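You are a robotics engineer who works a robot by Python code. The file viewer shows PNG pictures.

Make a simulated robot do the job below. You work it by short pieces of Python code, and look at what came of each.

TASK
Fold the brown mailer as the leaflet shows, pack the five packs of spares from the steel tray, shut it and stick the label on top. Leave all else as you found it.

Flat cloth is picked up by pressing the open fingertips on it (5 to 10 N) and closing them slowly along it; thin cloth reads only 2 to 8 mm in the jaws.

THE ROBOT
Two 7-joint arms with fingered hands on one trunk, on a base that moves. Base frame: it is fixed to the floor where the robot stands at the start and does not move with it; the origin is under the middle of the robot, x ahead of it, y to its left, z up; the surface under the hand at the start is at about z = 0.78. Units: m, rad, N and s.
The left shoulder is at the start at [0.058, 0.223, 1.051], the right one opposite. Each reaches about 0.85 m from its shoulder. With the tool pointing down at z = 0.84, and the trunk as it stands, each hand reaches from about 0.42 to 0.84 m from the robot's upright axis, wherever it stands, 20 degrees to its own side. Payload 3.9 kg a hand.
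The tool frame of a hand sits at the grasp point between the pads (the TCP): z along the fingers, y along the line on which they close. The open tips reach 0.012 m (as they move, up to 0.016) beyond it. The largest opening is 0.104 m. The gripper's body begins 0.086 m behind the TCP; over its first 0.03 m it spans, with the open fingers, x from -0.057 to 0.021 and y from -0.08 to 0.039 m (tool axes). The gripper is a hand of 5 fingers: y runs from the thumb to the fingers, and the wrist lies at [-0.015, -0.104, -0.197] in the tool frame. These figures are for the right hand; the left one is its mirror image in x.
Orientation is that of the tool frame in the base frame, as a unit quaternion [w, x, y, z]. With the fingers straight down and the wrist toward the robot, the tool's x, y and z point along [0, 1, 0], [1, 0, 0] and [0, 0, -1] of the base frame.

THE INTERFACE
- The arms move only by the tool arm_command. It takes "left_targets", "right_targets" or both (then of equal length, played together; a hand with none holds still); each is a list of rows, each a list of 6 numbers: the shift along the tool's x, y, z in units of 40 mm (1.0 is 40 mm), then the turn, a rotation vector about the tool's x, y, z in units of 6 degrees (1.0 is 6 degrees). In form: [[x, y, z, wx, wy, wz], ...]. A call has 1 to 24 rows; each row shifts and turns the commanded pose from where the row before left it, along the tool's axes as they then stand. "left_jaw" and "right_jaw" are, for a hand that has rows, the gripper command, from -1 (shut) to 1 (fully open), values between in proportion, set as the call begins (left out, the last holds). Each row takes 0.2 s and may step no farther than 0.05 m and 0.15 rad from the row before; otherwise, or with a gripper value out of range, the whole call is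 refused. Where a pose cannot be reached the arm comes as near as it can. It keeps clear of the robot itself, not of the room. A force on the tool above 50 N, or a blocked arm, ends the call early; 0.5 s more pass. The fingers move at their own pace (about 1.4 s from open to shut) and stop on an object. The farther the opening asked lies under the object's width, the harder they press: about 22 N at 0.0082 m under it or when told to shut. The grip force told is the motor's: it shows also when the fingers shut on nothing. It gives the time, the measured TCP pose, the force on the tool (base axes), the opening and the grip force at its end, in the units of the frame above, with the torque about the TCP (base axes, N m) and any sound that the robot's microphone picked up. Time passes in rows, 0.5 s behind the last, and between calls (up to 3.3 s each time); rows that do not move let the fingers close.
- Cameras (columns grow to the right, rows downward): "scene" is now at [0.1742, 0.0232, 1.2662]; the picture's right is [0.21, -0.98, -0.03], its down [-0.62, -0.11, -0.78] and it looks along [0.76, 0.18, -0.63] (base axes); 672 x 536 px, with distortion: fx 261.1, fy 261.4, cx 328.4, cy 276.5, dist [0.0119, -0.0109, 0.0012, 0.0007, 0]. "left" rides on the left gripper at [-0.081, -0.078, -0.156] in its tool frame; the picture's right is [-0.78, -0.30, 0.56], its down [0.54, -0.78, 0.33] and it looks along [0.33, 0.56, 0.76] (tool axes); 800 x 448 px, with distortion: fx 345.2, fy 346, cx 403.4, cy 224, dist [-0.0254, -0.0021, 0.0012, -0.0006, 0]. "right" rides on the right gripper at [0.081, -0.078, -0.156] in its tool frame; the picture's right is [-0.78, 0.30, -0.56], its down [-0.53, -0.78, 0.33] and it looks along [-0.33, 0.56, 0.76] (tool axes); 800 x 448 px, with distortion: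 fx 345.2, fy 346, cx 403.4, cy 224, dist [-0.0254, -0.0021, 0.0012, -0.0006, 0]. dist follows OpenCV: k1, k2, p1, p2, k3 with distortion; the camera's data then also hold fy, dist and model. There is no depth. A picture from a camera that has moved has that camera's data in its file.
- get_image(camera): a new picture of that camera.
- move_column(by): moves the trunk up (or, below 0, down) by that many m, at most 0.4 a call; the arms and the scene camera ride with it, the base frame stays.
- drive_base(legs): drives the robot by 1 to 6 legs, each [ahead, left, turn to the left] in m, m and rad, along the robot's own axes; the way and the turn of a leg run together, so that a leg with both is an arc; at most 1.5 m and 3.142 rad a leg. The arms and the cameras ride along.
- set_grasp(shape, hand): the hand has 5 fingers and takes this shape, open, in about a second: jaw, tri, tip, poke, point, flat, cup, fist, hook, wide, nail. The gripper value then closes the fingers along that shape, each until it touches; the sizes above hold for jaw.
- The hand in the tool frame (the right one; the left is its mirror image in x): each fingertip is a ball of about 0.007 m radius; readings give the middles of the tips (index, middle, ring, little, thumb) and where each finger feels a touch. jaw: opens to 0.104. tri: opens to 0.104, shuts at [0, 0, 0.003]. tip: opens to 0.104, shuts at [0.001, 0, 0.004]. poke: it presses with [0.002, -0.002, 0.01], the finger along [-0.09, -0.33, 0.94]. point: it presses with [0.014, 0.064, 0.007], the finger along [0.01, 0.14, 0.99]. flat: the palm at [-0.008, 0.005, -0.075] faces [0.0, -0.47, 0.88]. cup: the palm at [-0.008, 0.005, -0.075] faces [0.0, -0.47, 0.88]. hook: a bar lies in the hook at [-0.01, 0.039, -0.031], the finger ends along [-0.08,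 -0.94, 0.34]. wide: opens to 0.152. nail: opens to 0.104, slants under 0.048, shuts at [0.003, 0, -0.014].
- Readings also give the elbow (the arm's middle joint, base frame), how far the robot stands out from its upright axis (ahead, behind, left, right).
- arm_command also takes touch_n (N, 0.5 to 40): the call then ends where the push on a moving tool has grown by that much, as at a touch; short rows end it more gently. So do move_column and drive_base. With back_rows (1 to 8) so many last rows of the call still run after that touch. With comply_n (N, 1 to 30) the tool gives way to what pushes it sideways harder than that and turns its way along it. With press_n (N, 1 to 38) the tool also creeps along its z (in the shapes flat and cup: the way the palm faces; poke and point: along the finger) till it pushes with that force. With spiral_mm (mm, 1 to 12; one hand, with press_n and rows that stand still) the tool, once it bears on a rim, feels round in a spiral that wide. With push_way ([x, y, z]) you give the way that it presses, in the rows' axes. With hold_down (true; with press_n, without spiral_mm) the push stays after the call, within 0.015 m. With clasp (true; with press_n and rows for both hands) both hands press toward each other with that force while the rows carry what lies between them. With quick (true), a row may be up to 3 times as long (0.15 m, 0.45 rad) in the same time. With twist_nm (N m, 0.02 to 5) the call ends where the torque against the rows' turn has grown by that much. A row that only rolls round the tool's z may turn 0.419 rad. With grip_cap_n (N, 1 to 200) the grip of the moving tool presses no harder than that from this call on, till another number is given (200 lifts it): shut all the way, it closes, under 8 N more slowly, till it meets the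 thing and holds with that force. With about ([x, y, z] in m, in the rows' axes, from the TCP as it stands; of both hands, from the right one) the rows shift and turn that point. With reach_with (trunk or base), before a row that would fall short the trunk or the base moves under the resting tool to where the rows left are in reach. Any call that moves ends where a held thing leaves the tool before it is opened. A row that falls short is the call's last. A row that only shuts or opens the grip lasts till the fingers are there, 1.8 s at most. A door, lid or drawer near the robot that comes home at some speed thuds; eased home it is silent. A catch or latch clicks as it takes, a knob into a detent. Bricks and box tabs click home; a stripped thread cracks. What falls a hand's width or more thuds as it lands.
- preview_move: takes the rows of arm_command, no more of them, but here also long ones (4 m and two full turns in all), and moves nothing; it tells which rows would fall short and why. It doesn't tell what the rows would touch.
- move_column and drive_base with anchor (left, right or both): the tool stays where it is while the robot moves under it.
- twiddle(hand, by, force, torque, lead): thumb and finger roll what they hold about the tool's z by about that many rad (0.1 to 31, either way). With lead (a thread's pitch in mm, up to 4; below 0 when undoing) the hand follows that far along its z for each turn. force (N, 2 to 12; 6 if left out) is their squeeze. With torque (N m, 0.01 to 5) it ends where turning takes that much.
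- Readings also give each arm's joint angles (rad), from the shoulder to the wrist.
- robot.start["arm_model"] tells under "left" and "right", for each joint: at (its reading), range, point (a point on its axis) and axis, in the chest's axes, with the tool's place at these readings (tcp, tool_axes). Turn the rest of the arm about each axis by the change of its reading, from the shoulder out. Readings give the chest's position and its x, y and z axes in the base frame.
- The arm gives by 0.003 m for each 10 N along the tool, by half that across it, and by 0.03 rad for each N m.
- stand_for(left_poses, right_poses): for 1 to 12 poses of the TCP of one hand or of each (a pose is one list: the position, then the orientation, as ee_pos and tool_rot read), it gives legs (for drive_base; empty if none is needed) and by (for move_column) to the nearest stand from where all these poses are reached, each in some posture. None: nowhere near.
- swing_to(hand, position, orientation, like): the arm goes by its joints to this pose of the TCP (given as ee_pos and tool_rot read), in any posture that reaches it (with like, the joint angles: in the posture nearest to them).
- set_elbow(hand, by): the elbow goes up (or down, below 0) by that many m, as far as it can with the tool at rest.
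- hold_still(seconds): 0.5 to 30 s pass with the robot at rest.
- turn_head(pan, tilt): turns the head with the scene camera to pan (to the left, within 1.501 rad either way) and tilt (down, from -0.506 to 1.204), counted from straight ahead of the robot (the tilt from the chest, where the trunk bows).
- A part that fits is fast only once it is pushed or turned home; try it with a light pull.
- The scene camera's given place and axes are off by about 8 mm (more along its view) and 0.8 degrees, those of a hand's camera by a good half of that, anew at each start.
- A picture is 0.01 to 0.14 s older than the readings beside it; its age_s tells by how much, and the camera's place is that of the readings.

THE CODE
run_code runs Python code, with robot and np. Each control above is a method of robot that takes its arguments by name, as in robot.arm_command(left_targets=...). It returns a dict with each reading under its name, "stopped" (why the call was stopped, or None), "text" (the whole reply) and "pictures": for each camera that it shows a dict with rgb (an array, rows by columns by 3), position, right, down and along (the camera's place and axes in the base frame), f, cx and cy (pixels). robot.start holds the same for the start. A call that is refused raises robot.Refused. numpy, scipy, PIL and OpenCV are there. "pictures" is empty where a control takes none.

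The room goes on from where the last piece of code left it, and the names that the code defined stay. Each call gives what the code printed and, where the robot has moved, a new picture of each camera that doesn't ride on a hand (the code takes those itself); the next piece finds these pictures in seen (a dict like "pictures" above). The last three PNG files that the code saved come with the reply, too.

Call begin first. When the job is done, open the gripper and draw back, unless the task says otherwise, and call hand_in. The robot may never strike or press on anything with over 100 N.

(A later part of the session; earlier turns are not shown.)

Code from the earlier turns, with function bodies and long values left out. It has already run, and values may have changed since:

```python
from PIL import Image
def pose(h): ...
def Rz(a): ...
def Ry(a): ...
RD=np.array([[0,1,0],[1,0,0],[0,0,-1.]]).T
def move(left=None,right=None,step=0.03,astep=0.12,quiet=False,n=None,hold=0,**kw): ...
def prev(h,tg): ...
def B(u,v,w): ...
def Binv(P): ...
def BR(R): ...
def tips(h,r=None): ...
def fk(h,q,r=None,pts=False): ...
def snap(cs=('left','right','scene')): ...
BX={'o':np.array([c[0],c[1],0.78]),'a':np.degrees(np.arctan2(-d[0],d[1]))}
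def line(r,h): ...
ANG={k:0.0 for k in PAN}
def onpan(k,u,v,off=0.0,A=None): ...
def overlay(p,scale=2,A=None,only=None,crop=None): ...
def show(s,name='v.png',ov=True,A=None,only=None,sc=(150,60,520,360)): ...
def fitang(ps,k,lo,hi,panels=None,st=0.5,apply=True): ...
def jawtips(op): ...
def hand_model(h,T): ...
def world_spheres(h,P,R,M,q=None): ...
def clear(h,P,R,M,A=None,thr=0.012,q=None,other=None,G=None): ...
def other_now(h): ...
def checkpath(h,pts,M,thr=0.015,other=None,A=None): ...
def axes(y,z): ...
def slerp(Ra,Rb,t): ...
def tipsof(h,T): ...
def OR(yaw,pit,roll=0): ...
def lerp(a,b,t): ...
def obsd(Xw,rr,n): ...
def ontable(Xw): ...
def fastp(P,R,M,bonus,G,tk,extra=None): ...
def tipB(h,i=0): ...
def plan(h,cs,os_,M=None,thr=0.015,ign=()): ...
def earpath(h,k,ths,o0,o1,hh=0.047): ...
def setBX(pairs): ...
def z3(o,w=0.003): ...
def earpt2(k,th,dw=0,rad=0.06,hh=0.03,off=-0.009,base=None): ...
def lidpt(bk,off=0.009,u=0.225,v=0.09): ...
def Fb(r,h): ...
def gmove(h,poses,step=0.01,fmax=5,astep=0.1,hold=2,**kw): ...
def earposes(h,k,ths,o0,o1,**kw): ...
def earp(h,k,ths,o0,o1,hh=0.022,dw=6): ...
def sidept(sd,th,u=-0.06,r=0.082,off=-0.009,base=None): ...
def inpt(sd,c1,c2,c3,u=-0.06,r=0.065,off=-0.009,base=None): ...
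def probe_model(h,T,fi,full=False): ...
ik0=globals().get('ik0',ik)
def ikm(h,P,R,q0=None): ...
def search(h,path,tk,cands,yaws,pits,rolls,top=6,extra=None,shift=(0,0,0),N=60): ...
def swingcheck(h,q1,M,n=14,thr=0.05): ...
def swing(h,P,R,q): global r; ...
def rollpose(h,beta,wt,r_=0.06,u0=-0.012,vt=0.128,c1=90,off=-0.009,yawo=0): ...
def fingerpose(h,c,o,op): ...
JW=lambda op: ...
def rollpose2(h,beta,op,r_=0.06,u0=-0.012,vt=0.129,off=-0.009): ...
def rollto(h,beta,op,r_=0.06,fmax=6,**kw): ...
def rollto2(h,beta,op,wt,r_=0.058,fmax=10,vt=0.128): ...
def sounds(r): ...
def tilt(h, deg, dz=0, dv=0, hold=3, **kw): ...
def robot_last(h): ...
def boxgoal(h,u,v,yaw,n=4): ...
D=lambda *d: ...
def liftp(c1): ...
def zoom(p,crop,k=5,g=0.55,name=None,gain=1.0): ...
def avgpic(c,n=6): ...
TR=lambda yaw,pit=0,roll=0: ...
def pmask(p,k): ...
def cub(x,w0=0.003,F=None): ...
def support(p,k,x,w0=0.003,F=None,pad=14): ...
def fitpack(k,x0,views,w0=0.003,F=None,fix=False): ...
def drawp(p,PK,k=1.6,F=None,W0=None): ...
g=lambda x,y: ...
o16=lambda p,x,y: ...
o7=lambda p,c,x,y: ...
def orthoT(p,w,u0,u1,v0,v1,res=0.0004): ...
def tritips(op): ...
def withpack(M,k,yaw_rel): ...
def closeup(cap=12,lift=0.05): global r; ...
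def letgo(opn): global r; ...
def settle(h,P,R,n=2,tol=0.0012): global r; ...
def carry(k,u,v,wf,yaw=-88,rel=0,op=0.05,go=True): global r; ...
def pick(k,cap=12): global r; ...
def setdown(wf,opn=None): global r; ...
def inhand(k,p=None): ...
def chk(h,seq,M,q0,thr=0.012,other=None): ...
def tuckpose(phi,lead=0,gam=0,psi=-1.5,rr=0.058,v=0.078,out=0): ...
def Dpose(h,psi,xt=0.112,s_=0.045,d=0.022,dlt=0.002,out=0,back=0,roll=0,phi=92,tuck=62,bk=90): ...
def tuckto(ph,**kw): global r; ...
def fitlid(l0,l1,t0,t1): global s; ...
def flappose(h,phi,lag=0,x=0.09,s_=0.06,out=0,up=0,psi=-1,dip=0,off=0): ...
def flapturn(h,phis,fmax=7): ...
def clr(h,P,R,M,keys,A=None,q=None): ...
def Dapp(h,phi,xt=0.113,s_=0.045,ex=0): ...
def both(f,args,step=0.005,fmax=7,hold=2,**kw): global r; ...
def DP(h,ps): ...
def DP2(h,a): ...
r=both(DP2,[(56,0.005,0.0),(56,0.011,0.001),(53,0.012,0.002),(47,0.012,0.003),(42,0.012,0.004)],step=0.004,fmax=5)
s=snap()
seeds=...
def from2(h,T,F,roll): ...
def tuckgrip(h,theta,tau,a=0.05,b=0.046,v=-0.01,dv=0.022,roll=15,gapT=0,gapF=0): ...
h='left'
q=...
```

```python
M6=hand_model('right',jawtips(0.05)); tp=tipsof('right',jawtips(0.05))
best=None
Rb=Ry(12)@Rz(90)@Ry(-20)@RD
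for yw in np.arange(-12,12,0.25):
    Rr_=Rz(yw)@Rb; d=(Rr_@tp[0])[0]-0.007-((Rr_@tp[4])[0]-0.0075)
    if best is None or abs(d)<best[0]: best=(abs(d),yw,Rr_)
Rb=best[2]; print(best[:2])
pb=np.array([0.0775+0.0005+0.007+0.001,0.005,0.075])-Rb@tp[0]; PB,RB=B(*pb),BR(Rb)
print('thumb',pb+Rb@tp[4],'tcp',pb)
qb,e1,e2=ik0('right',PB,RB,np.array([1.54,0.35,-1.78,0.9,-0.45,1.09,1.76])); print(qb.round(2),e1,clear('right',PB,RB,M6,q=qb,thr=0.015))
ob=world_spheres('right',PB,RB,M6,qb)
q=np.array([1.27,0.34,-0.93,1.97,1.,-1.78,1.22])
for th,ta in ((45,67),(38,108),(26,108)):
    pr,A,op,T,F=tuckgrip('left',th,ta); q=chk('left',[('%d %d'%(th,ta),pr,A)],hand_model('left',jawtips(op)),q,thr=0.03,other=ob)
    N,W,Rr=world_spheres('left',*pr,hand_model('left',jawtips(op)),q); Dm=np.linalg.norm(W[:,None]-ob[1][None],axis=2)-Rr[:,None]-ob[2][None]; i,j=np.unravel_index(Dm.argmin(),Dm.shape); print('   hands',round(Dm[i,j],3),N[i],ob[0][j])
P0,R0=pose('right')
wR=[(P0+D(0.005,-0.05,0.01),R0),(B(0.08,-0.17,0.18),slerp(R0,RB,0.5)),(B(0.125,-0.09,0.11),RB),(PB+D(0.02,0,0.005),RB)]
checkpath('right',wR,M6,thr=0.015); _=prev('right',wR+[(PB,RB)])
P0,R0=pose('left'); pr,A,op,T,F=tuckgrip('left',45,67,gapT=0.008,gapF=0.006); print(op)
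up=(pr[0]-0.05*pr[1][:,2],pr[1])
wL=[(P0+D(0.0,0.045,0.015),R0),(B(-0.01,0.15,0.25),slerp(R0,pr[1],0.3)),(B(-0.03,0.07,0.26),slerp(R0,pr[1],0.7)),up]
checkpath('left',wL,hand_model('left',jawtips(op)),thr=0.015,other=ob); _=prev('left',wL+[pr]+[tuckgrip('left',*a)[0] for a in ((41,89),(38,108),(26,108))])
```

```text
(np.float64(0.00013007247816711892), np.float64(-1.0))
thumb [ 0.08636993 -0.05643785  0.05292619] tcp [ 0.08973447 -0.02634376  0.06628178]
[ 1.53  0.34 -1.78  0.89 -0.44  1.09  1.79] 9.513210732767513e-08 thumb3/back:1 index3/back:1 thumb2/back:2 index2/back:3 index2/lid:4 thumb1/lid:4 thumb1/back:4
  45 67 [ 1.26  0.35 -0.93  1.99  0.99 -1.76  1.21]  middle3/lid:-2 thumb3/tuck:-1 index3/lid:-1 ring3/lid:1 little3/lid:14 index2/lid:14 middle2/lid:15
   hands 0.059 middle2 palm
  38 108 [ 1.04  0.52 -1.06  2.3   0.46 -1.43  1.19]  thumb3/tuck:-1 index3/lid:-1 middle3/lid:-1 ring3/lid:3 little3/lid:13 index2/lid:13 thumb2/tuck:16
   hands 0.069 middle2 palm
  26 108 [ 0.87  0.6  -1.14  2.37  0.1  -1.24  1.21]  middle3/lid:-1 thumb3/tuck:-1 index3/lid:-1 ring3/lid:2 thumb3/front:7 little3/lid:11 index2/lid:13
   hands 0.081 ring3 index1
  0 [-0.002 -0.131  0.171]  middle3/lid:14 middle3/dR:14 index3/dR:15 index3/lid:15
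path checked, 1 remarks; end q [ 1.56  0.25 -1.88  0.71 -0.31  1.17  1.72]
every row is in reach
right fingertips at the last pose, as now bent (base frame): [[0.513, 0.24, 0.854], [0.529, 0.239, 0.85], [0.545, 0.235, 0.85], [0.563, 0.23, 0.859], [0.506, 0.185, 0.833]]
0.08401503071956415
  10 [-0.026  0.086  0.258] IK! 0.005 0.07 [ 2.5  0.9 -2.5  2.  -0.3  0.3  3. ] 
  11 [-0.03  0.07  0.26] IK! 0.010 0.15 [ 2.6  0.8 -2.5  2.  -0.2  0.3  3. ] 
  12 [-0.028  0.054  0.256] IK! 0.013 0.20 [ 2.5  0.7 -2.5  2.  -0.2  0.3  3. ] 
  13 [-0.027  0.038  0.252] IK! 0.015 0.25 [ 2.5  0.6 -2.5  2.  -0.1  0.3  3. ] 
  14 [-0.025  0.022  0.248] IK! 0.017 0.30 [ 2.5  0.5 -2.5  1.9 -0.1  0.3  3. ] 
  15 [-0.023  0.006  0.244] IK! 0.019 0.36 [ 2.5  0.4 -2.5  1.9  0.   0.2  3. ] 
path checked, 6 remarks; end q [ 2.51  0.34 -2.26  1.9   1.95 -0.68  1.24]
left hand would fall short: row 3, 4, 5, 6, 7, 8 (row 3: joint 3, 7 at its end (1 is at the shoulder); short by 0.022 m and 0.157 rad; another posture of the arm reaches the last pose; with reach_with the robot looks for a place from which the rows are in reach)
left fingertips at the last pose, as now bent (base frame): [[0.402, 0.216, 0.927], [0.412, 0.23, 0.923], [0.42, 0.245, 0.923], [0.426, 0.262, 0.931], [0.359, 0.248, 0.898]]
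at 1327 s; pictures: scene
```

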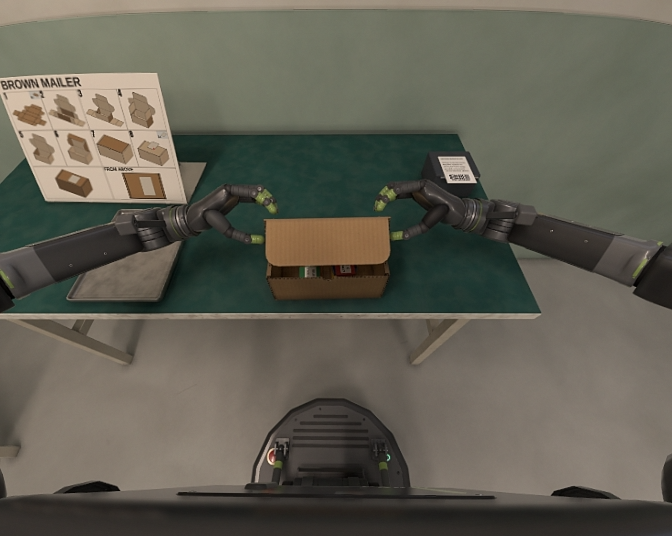

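```python
Rb=Rz(-2)@Ry(17)@Rz(90)@Ry(-20)@RD
best=min(((abs((Rz(yw)@Rb@tp[0])[0]-0.007-((Rz(yw)@Rb@tp[4])[0]-0.0075)),yw) for yw in np.arange(-12,12,0.25))); Rb=Rz(best[1])@Rb
pb=np.array([0.0775+0.0005+0.007+0.001,0.003,0.078])-Rb@tp[0]; PB,RB=B(*pb),BR(Rb)
qb,e1,e2=ik0('right',PB,RB,qb); print(qb.round(2),e1,clear('right',PB,RB,M6,q=qb,thr=0.015))
r=move(left=[(pose('left')[0]+D(0,0.05,0.012),None),(B(-0.02,0.25,0.24),None)],right=[(pose('right')[0]+D(0.005,-0.05,0.012),None),(pose('right')[0]+D(0.02,-0.07,0.015),None)],step=0.015,quiet=True)
Pm=B(-0.03,0.17,0.27); qm,e1,e2=ik0('left',Pm,pr[1],np.array([1.1,0.7,-0.93,2.1,0.7,-1.5,1.22])); print(qm.round(2),e1,np.round(r['left_joint angles'],2))
swingcheck('left',qm,hand_model('left',jawtips(0.045)),thr=0.04)
```

```text
[ 1.51  0.26 -1.78  0.72 -0.41  1.25  1.8 ] 3.199869978692484e-06 thumb3/back:1 index3/back:1 thumb2/back:4 index2/back:5 index2/lid:5 index3/lid:6 thumb2/lid:10
[ 1.33  0.83 -0.65  2.02  1.42 -1.8   0.93] 2.9785160678780503e-06 [ 1.43  1.26 -1.62  1.49  0.19  1.22  2.09]
0.0 [0.08 0.25 0.24] 
0.08 [0.13 0.23 0.27] 
0.15 [0.18 0.21 0.3 ] 
0.23 [0.22 0.2  0.32] 
0.31 [0.25 0.2  0.34] 
0.38 [0.27 0.19 0.34] 
0.46 [0.28 0.19 0.34] 
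0.54 [0.28 0.18 0.34] 
0.62 [0.27 0.17 0.33] 
0.69 [0.24 0.16 0.31] 
0.77 [0.21 0.16 0.3 ] 
0.85 [0.17 0.15 0.28] 
0.92 [0.12 0.16 0.28] 
1.0 [0.08 0.17 0.27]
at 1330 s; pictures: scene
```

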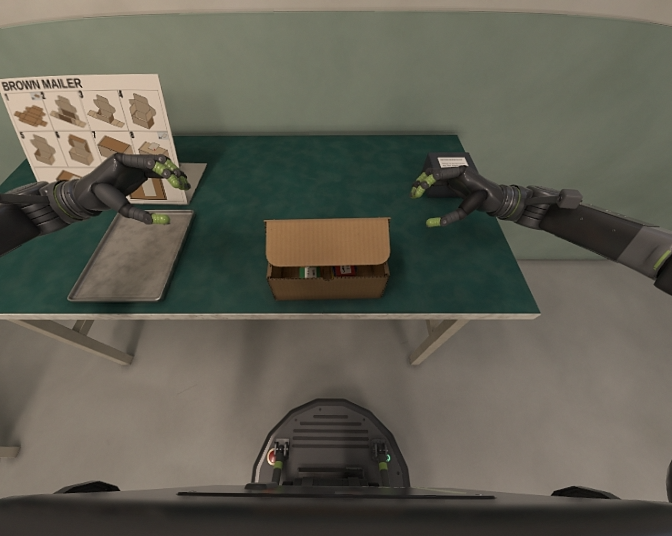

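```python
try:
    r=swing('left',Pm,pr[1],qm)
except robot.Refused as e:
    print('refused',e)
    q0=np.array(r['left_joint angles']); ps=[fk('left',q0+(qm-q0)*t)[:2] for t in np.linspace(0,1,9)[1:]]; _=prev('left',ps)
P0,R0=pose('right')
wR=[(B(0.085,-0.18,0.18),slerp(R0,RB,0.5)),(B(0.12,-0.10,0.11),RB),(PB+D(0.018,0,0.005),RB)]
checkpath('right',wR,M6,thr=0.015); _=prev('right',wR+[(PB,RB)])
```

```text
None [ 1.44  0.9  -0.8   2.02  1.49 -1.7   0.95]
path checked, 0 remarks; end q [ 1.53  0.13 -1.91  0.47 -0.26  1.37  1.73]
every row is in reach
right fingertips at the last pose, as now bent (base frame): [[0.512, 0.239, 0.858], [0.528, 0.238, 0.852], [0.544, 0.235, 0.851], [0.563, 0.231, 0.858], [0.505, 0.184, 0.837]]
at 1334 s; pictures: scene
```

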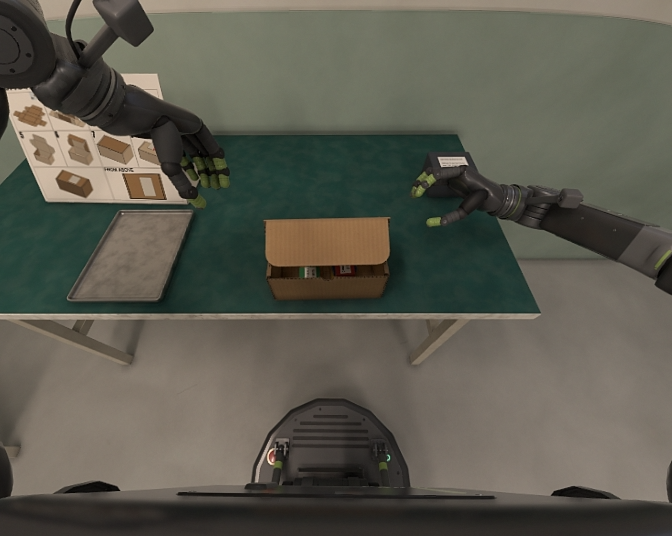

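```python
r=move(right=wR,right_jaw=JW(0.05),step=0.02,astep=0.1,hold=1,quiet=True); print(r['stopped'],settle('right',*wR[-1]))
r=gmove('right',[(PB+D(0.002,0,0),RB)],step=0.004,fmax=2.5); print(settle('right',PB+D(0.001,0,0),RB)); line(r,'right')
s=snap(); fitang(s,'lid',35,55,['lid','tuck']); 
th0=90.5-ANG['lid']; pr,A,op,T,F=tuckgrip('left',th0,67,gapT=0.008,gapF=0.006); up=(pr[0]-0.045*pr[1][:,2],pr[1])
wL=[(B(-0.03,0.06,0.265),pr[1]),up]
checkpath('left',wL,hand_model('left',jawtips(op)),thr=0.015,other=other_now('right')); _=prev('left',wL+[pr]+[tuckgrip('left',*a)[0] for a in ((41,89),(38,108),(26,108))])
r=move(left=wL,left_jaw=JW(op),step=0.02,hold=1,quiet=True); print(r['stopped'],settle('left',*up),r['left_opening'],r['left_joint angles'])
s=snap(); show(s,'v.png',sc=(130,20,560,380))
```

```text
None [-0.0008 -0.0011  0.001 ]
ok  idx [0.0889 0.0016 0.0792] thb [ 0.089 -0.059  0.056] Fbox [-0.2 -0.6  0.6] touch [] []
[0.0008 0.0001 0.0004]
r tcp [ 0.0918 -0.028   0.0693] idx [0.0884 0.0033 0.0787] thb [ 0.0885 -0.0576  0.0558] F [0.4 0.3 0.2]  {'stops so far': '1, the hardest at 52 N'}
lid -> 45.0 score 76.3 median 23.7
path checked, 0 remarks; end q [ 1.5   0.42 -1.05  1.9   1.22 -1.68  1.26]
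every row is in reach
left fingertips at the last pose, as now bent (base frame): [[0.402, 0.217, 0.926], [0.411, 0.231, 0.923], [0.42, 0.246, 0.922], [0.426, 0.262, 0.93], [0.359, 0.248, 0.897]]
None [-0.0002 -0.001   0.0012] 0.082 [1.494, 0.405, -1.033, 1.894, 1.213, -1.7, 1.26]
at 1348 s; pictures: scene, s_v.png, v.png
```

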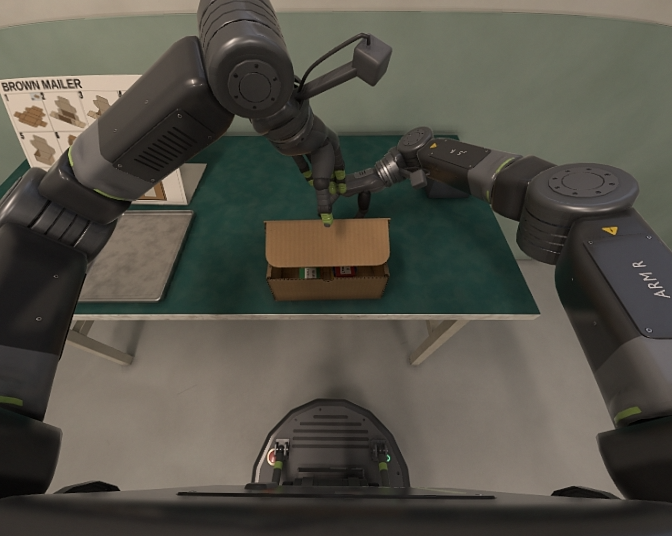

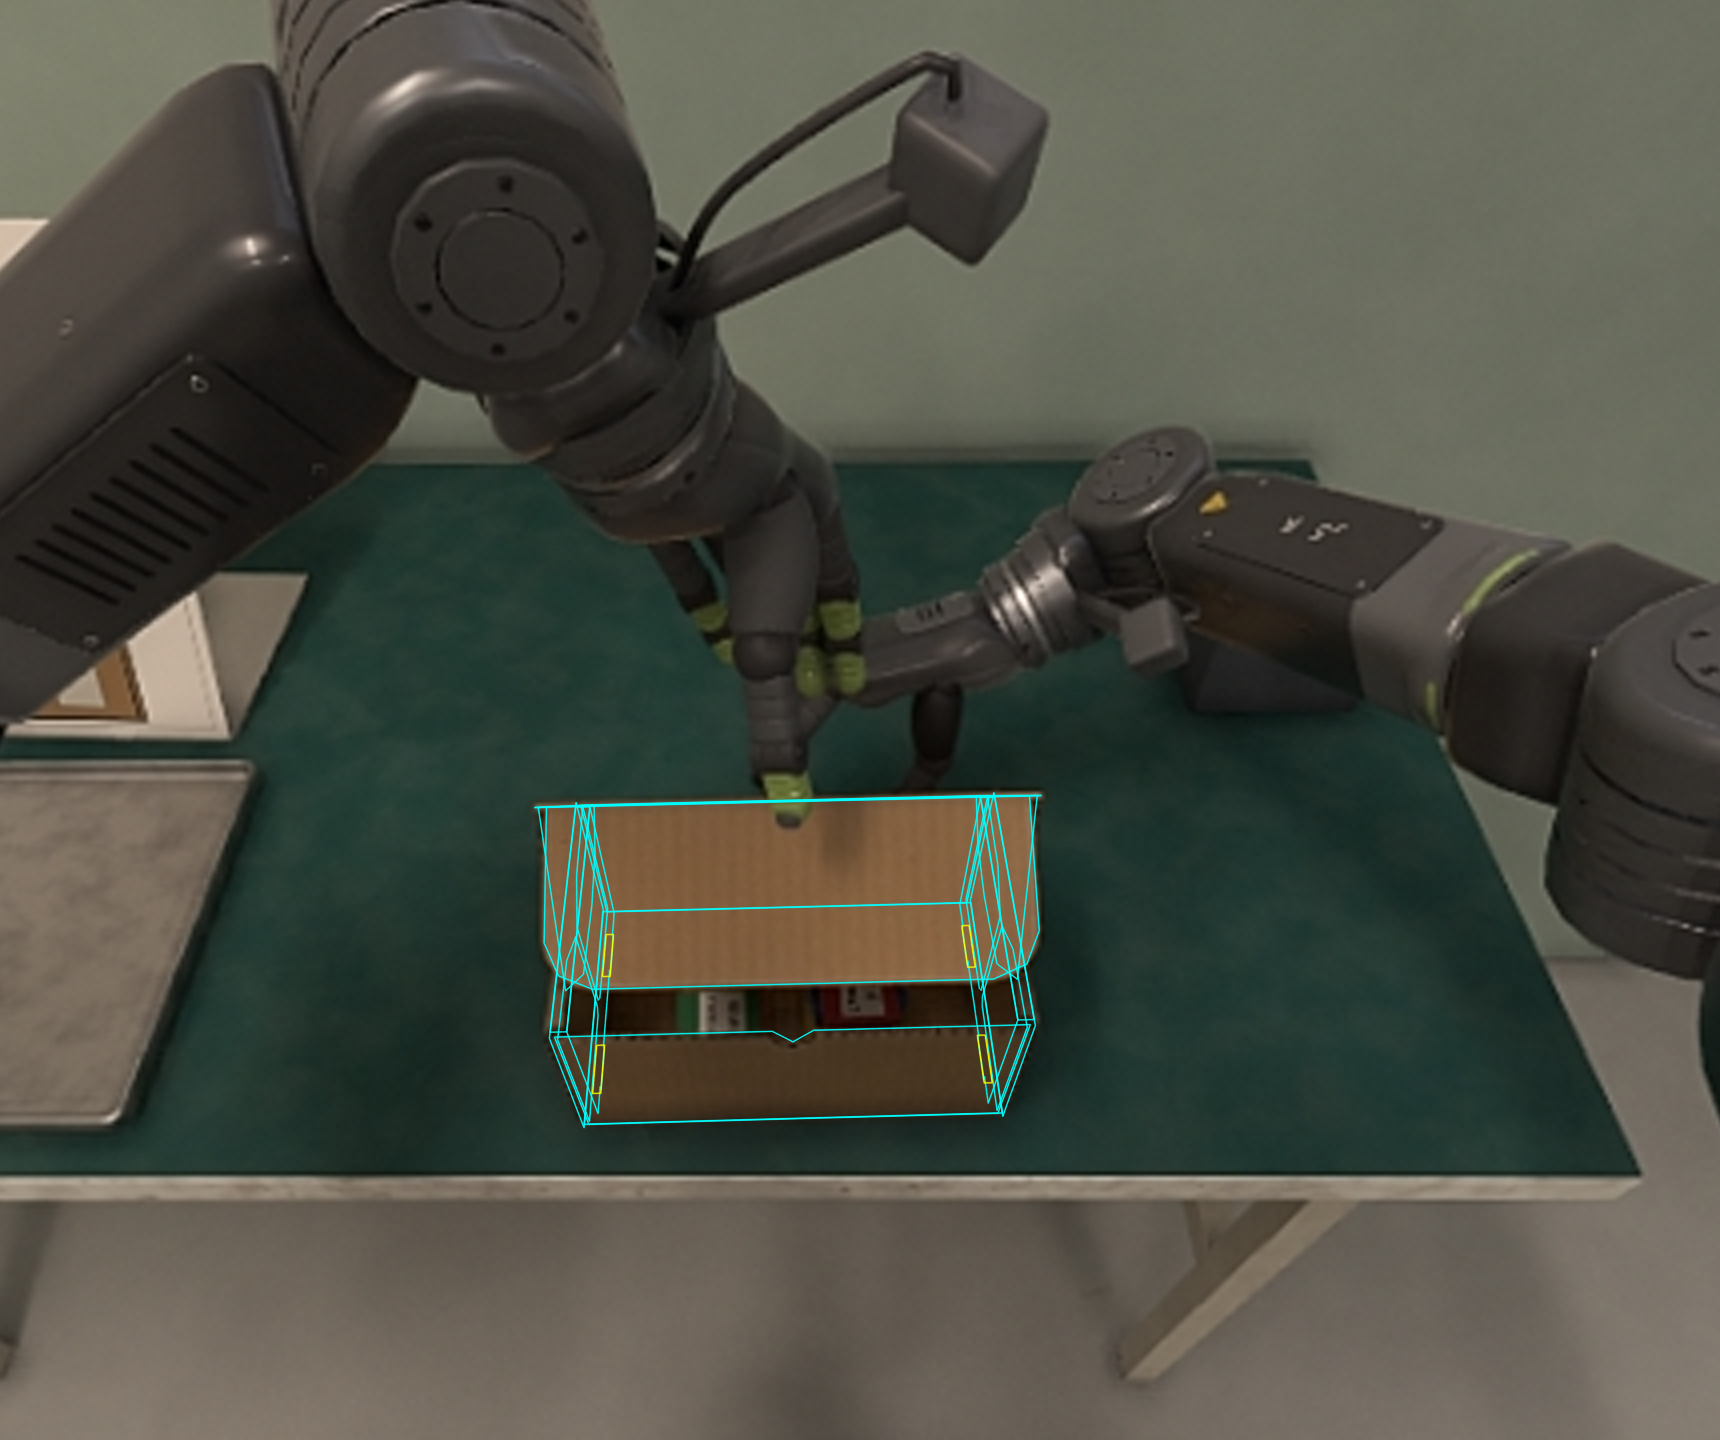

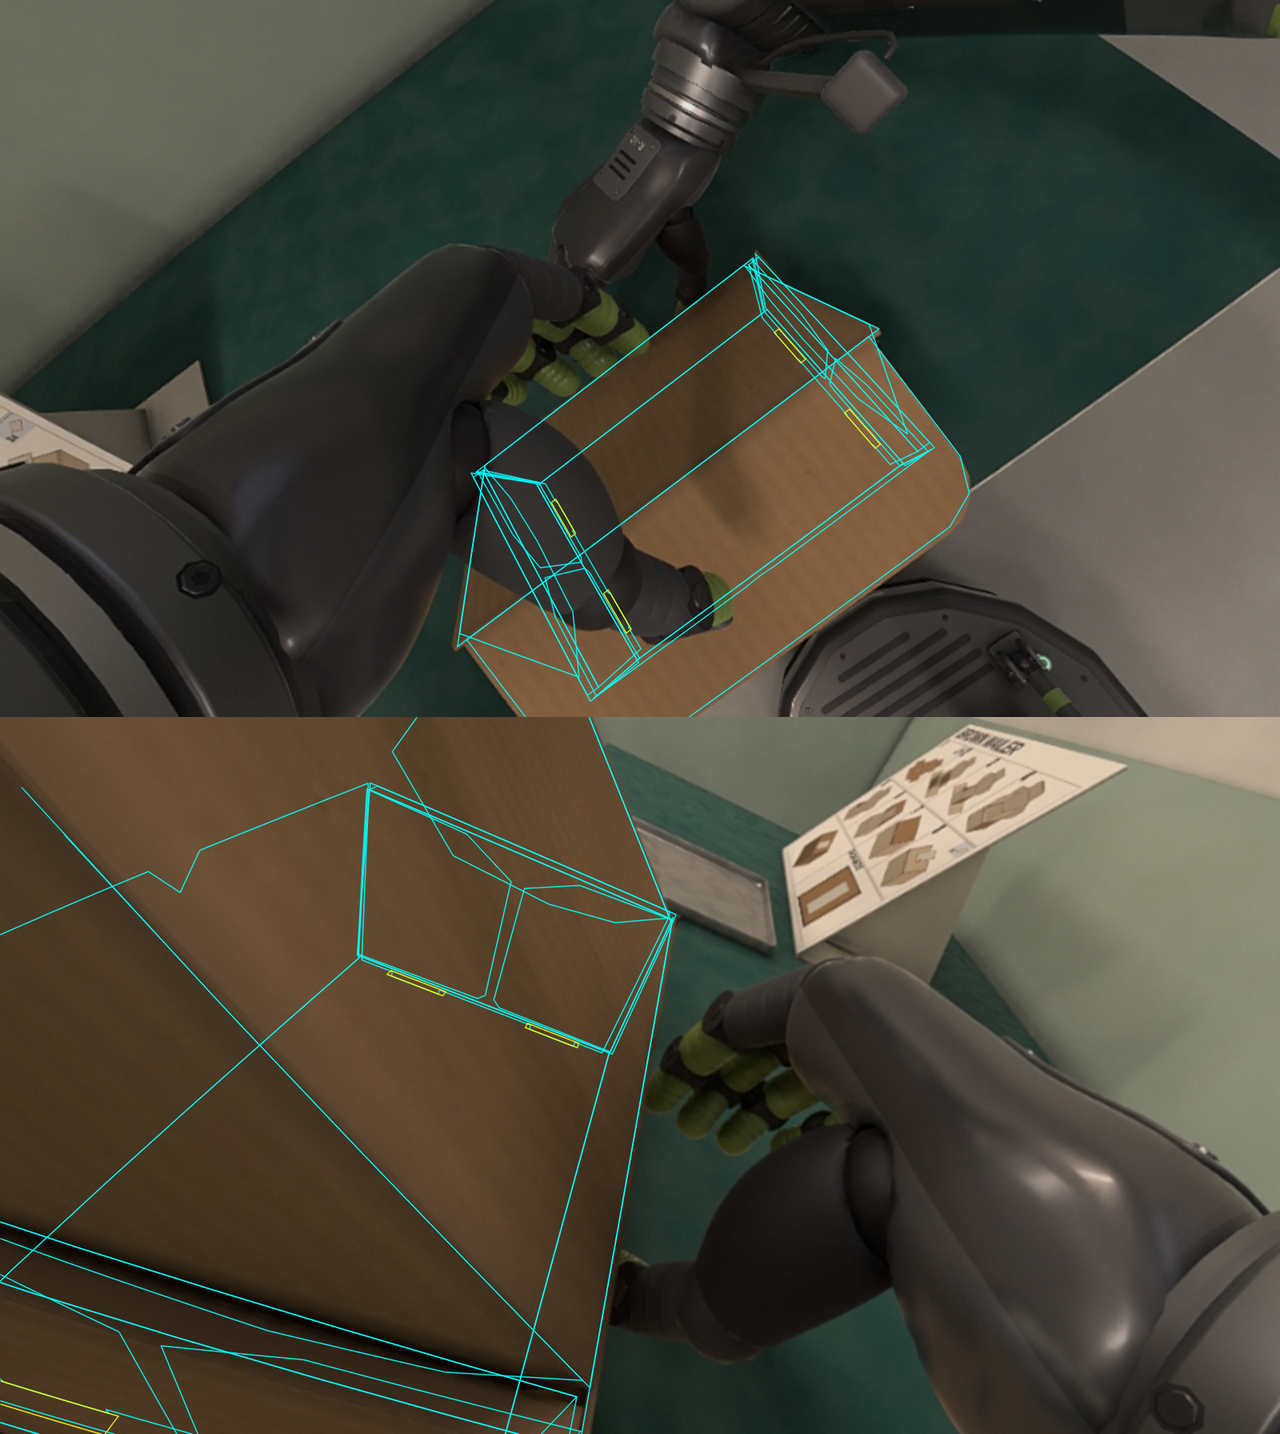

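```python
def tg(th,ta,un=0.0,stp=0.004,fmax=9,jaw=True,**kw):
    global r
    pr,A,op,T,F=tuckgrip('left',th,ta,**kw)
    k=dict(left_jaw=JW(op-un)) if jaw else {}
    r=gmove('left',[pr],step=stp,astep=0.05,fmax=fmax,hold=1,**k)
    print('    want T',T.round(4),'F',F.round(4),'op %.4f is %.4f'%(op,r['left_opening']),'Fr',np.round(Fb(r,'right'),1),[i for i,t in enumerate(r.get('right_touch') or []) if t])
    return r
r=gmove('left',[pr],step=0.008,fmax=3); print(settle('left',*pr))
for a in ((44.5,68,0),(43,78,0.0005),(41,89,0.001)):
    r=tg(*a)
    if r['stopped']: break
ANG.update(lid=49.5,tuck=89); s=snap(); fitang(s,'lid',42,56,['lid']); fitang(s,'tuck',70,105,['tuck']); show(s,'v.png',sc=(200,130,460,330))
```

```text
ok  idx [ 0.0104 -0.0359  0.1825] thb [-0.082 -0.008  0.202] Fbox [-0.  -0.7  0.5] touch [] []
[ 0.0003 -0.0001  0.0002]
ok  idx [ 0.0072 -0.0371  0.1748] thb [-0.078 -0.01   0.189] Fbox [ 0.8 -0.4  1.9] touch [1] []
    want T [-0.08   -0.01    0.1896] F [ 0.0079 -0.032   0.1752] op 0.0762 is 0.0785 Fr [-0.2 -0.3 -0.2] []
ok  idx [ 0.001  -0.0364  0.1733] thb [-0.074 -0.011  0.176] Fbox [ 1.1 -0.5  1.2] touch [0, 1, 4] []
    want T [-0.0793 -0.01    0.1772] F [ 0.0058 -0.032   0.1734] op 0.0725 is 0.0707 Fr [0.9 0.5 1.1] []
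ok  idx [-0.0021 -0.0367  0.1712] thb [-0.073 -0.011  0.163] Fbox [-0.3  0.8  1.4] touch [4] []
    want T [-0.0768 -0.01    0.1635] F [ 0.0032 -0.032   0.1709] op 0.0677 is 0.0613 Fr [0.1 0.5 0.1] []
lid -> 51.0 score 29.0 median 12.9
tuck -> 85.5 score 36.2 median 24.6
at 1356 s; pictures: scene, s_v.png, v.png
```

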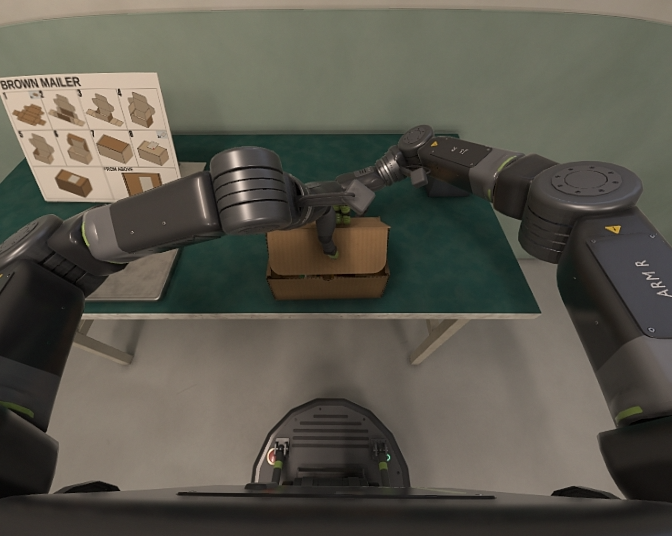

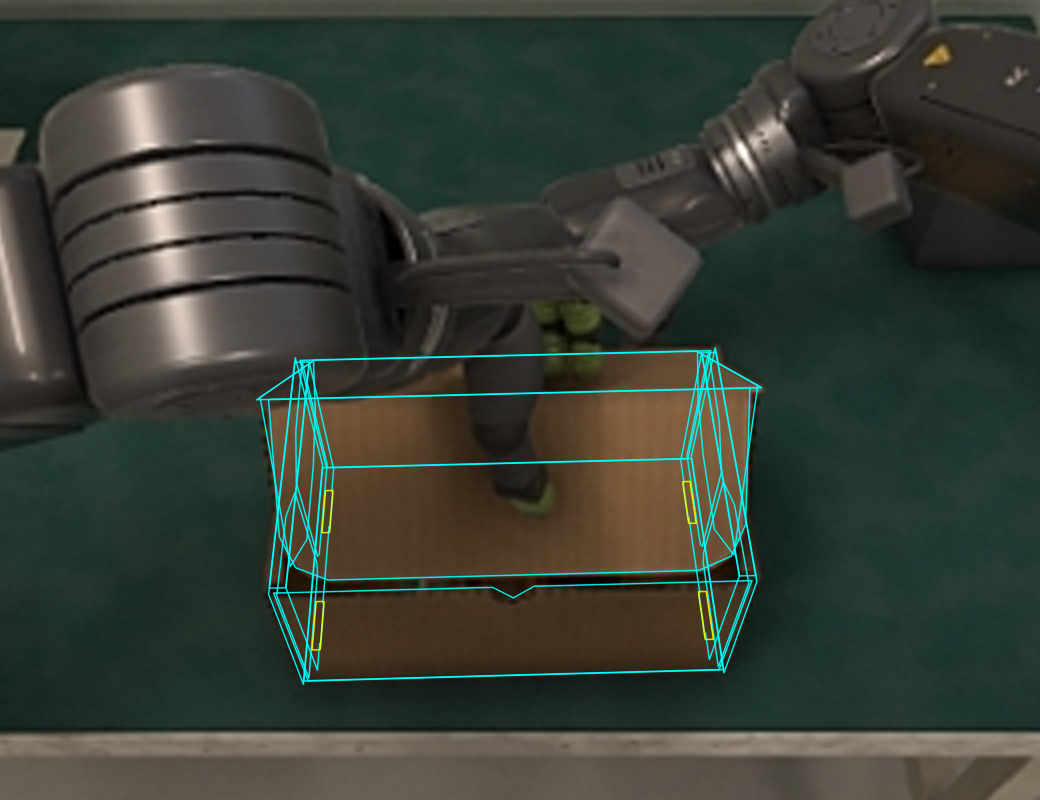

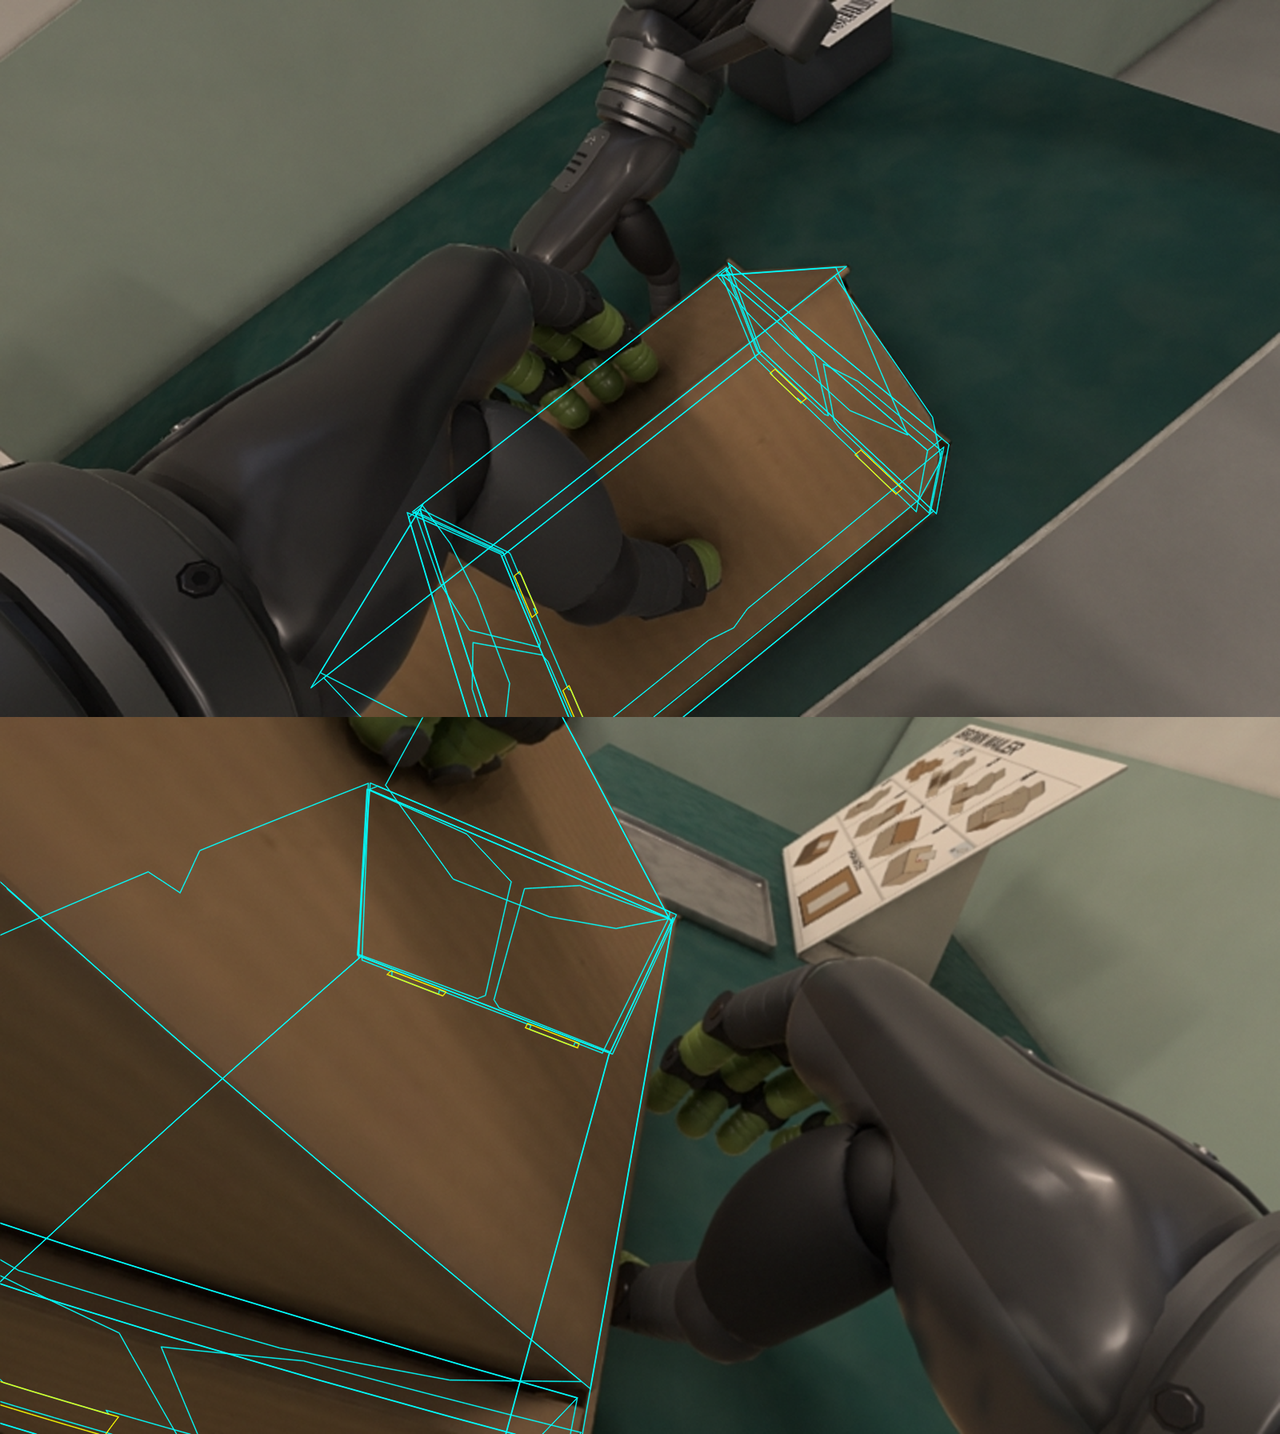

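```python
def est():
    T=[Binv(t) for t in tips('left',r)]; H=onpan('lid',0.17,0,0,dict(ANG,back=89.5))[[0,2]]
    th=min(np.degrees(np.arctan2(t[2]-H[1],H[0]-t[0])-np.arcsin(0.0078/np.linalg.norm(t[[0,2]]-H))) for t in T[:3])
    return th,H,T
def est2(th=None):
    t0,H,T=est(); th=t0 if th is None else th
    C=H+0.15*np.array([-np.cos(np.radians(th)),np.sin(np.radians(th))]); d=T[4][[0,2]]-C; L=np.linalg.norm(d)
    ta=th+np.degrees(np.arctan2(-d[1],-d[0])+np.arcsin(0.0082/L)); tip=C+0.08*np.array([-np.cos(np.radians(th-ta)),np.sin(np.radians(th-ta))])
    print('    theta(fingers) %.1f used %.1f tau %.1f a %.3f tip'%(t0,th,ta,np.sqrt(L*L-0.0082**2)),tip.round(4)); return th,ta
est2(); est2(39.5)
for ta in (91,100,107): print(ta,tuckgrip('left',39,ta,a=0.044,b=0.041)[2])
r=tg(39,100,-0.005,a=0.044,b=0.041); est2()
s=snap(); fitang(s,'lid',45,58,['lid']); est2(90.5-ANG['lid'])
```

```text
theta(fingers) 39.4 used 39.4 tau 90.1 a 0.043 tip [-0.0902  0.1298]
    theta(fingers) 39.4 used 39.5 tau 90.2 a 0.044 tip [-0.0901  0.13  ]
91 0.05938671548920067
100 0.05552840389210344
107 0.05226990166917027
ok  idx [-0.0071 -0.0372  0.173 ] thb [-0.071 -0.01   0.158] Fbox [0.1 0.4 1.3] touch [0, 1, 2, 4] []
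    want T [-0.0691 -0.01    0.1566] F [-0.0033 -0.032   0.1714] op 0.0555 is 0.0549 Fr [-0.4 -0.8  0.1] []
    theta(fingers) 38.5 used 38.5 tau 96.1 a 0.043 tip [-0.0839  0.1224]
lid -> 52.0 score 25.0 median 12.0
    theta(fingers) 38.5 used 38.5 tau 96.1 a 0.043 tip [-0.084   0.1223]
at 1357 s; pictures: scene
```

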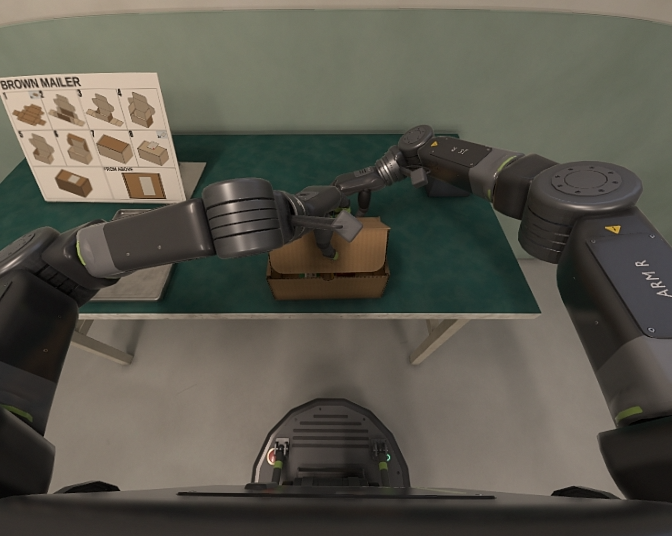

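```python
pr,A,op,T,F=tuckgrip('left',37.5,108,a=0.043,b=0.038); print(op)
r=tg(37.5,108,op-0.055,a=0.043,b=0.038); th,ta=est2()
ANG.update(lid=90.5-th,tuck=ta); s=snap(); fitang(s,'lid',45,58,['lid']); th,ta=est2(90.5-ANG['lid']); ANG['tuck']=ta
show(s,'v.png',sc=(200,130,460,330))
```

```text
0.04964420449731714
ok  idx [-0.0099 -0.0389  0.1736] thb [-0.072 -0.01   0.15 ] Fbox [-1.4  0.5  2.5] touch [4] []
    want T [-0.0652 -0.01    0.1502] F [-0.0076 -0.032   0.1711] op 0.0496 is 0.0559 Fr [ 0.3 -0.2 -0.3] []
    theta(fingers) 38.0 used 38.0 tau 99.5 a 0.049 tip [-0.0801  0.1184]
lid -> 54.0 score 27.5 median 12.6
    theta(fingers) 38.0 used 36.5 tau 98.8 a 0.045 tip [-0.0815  0.1149]
at 1358 s; pictures: scene, s_v.png, v.png
```

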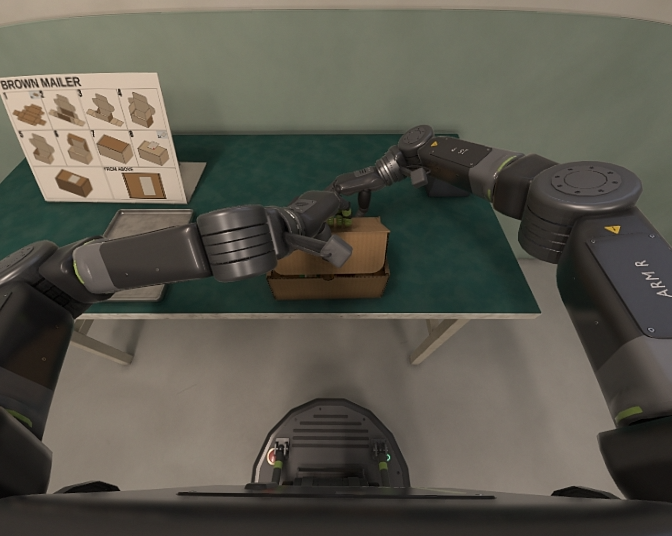

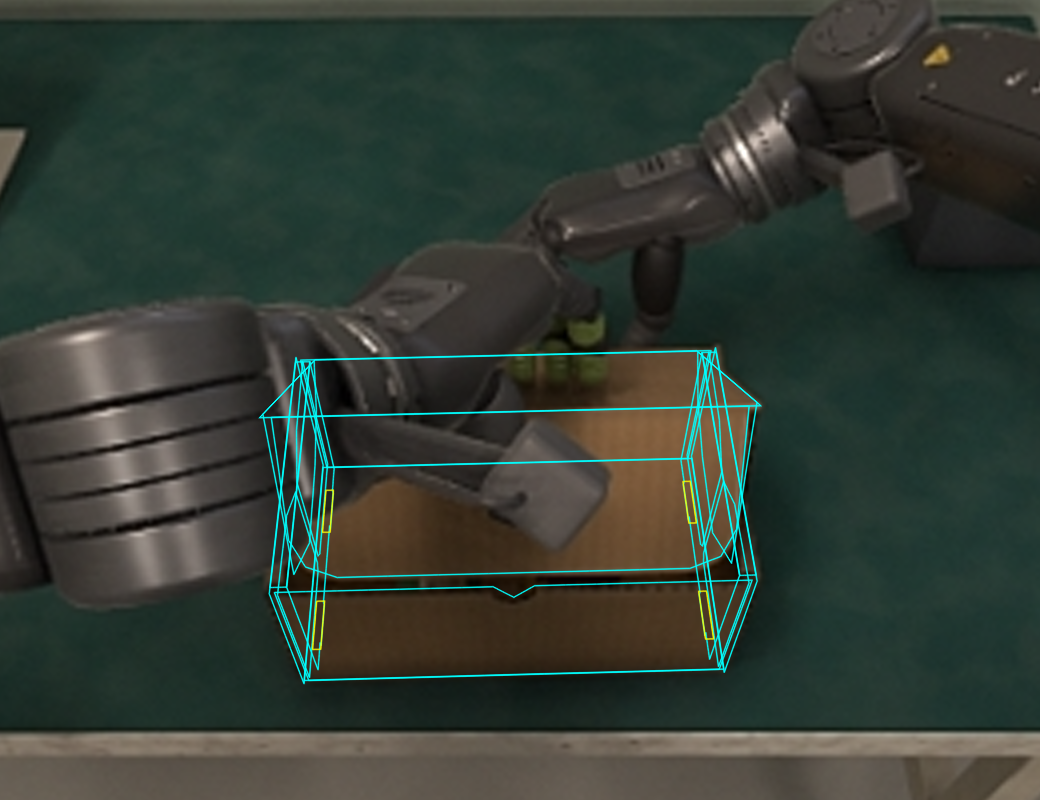

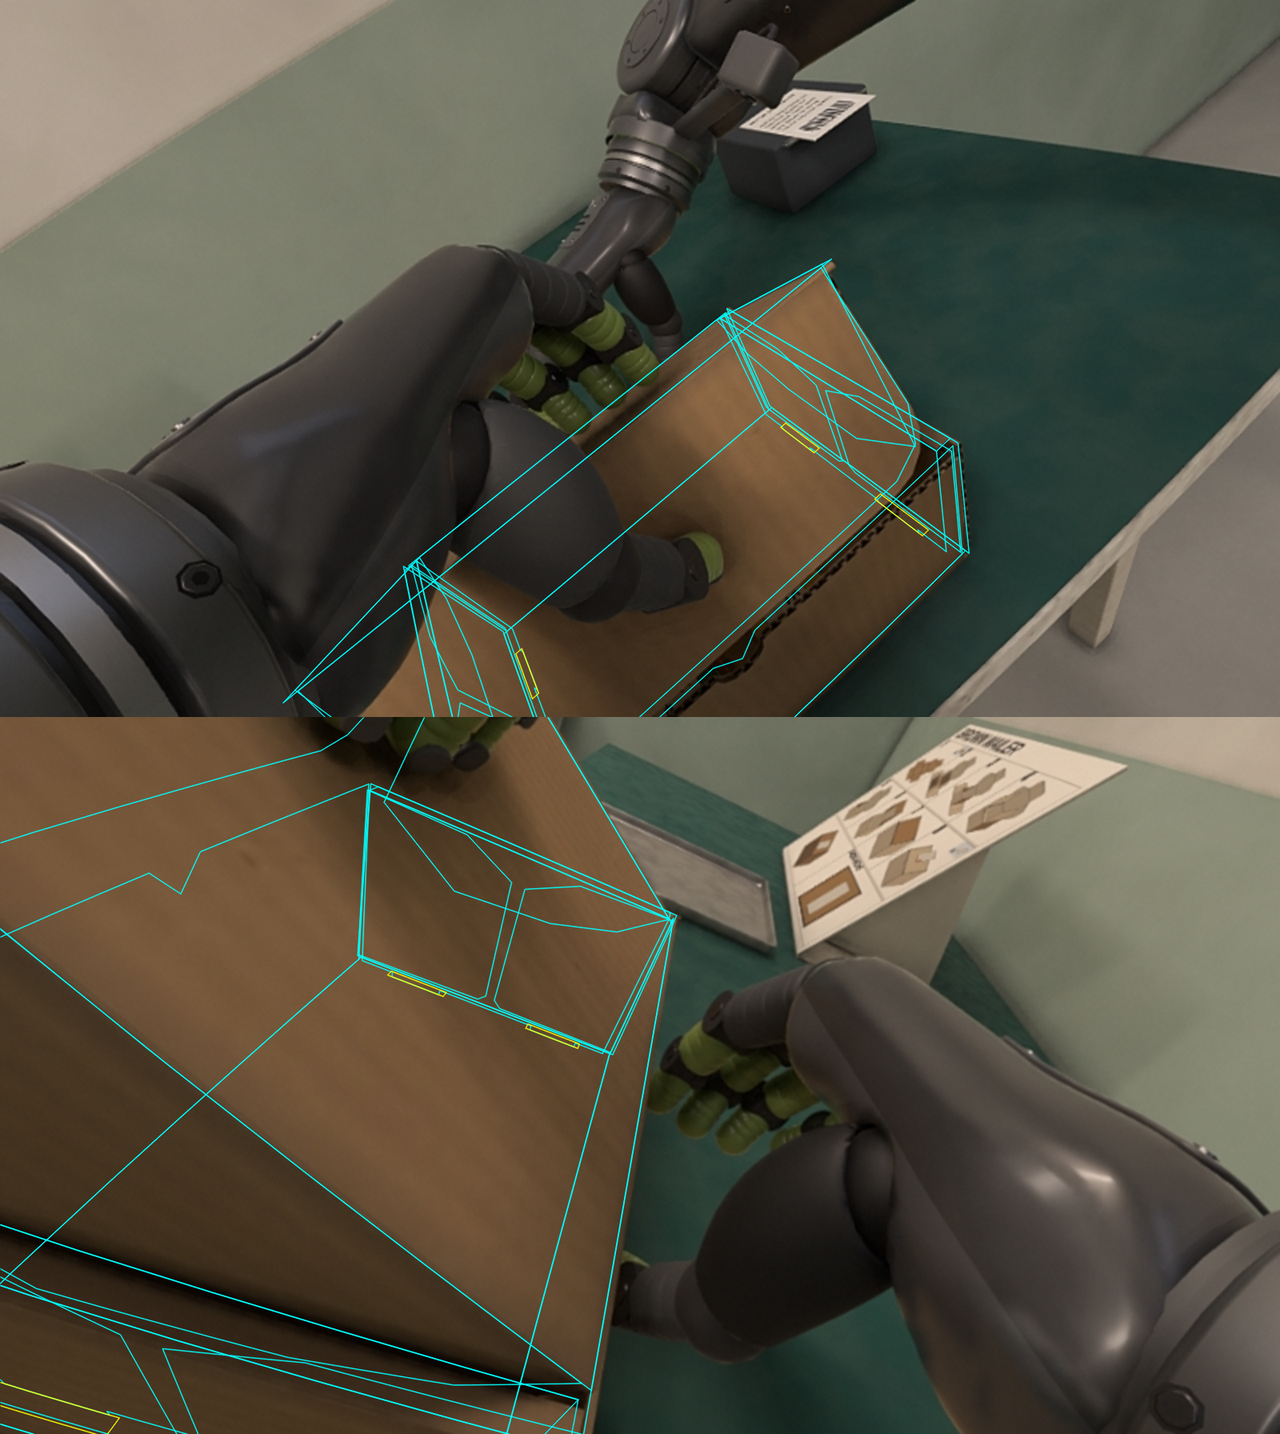

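```python
P0,R0=pose('left')
r=gmove('left',[(P0+D(0.003,0,0.0),R0)],step=0.0015,fmax=9,hold=1,left_jaw=JW(0.0515)); print(r['left_opening'],np.round(Fb(r,'right'),1),r.get('right_touch')); est2()
s=snap(); fitang(s,'lid',45,60,['lid']); th,ta=est2(90.5-ANG['lid']); ANG['tuck']=ta
show(s,'v.png',sc=(200,130,460,330)); Image.fromarray(overlay(s['left'],5,None,['tuck','front','lid'],(400,140,640,448))).save('a.png')
```

```text
ok  idx [-0.0065 -0.0384  0.1718] thb [-0.066 -0.011  0.149] Fbox [-2.6  0.2  1.7] touch [4] []
0.053 [ 0.3  0.5 -0.4] None
    theta(fingers) 38.3 used 38.3 tau 106.4 a 0.046 tip [-0.0713  0.1152]
lid -> 53.0 score 26.8 median 11.4
    theta(fingers) 38.3 used 37.5 tau 106.3 a 0.044 tip [-0.0716  0.1132]
at 1359 s; pictures: scene, s_v.png, v.png, a.png
```

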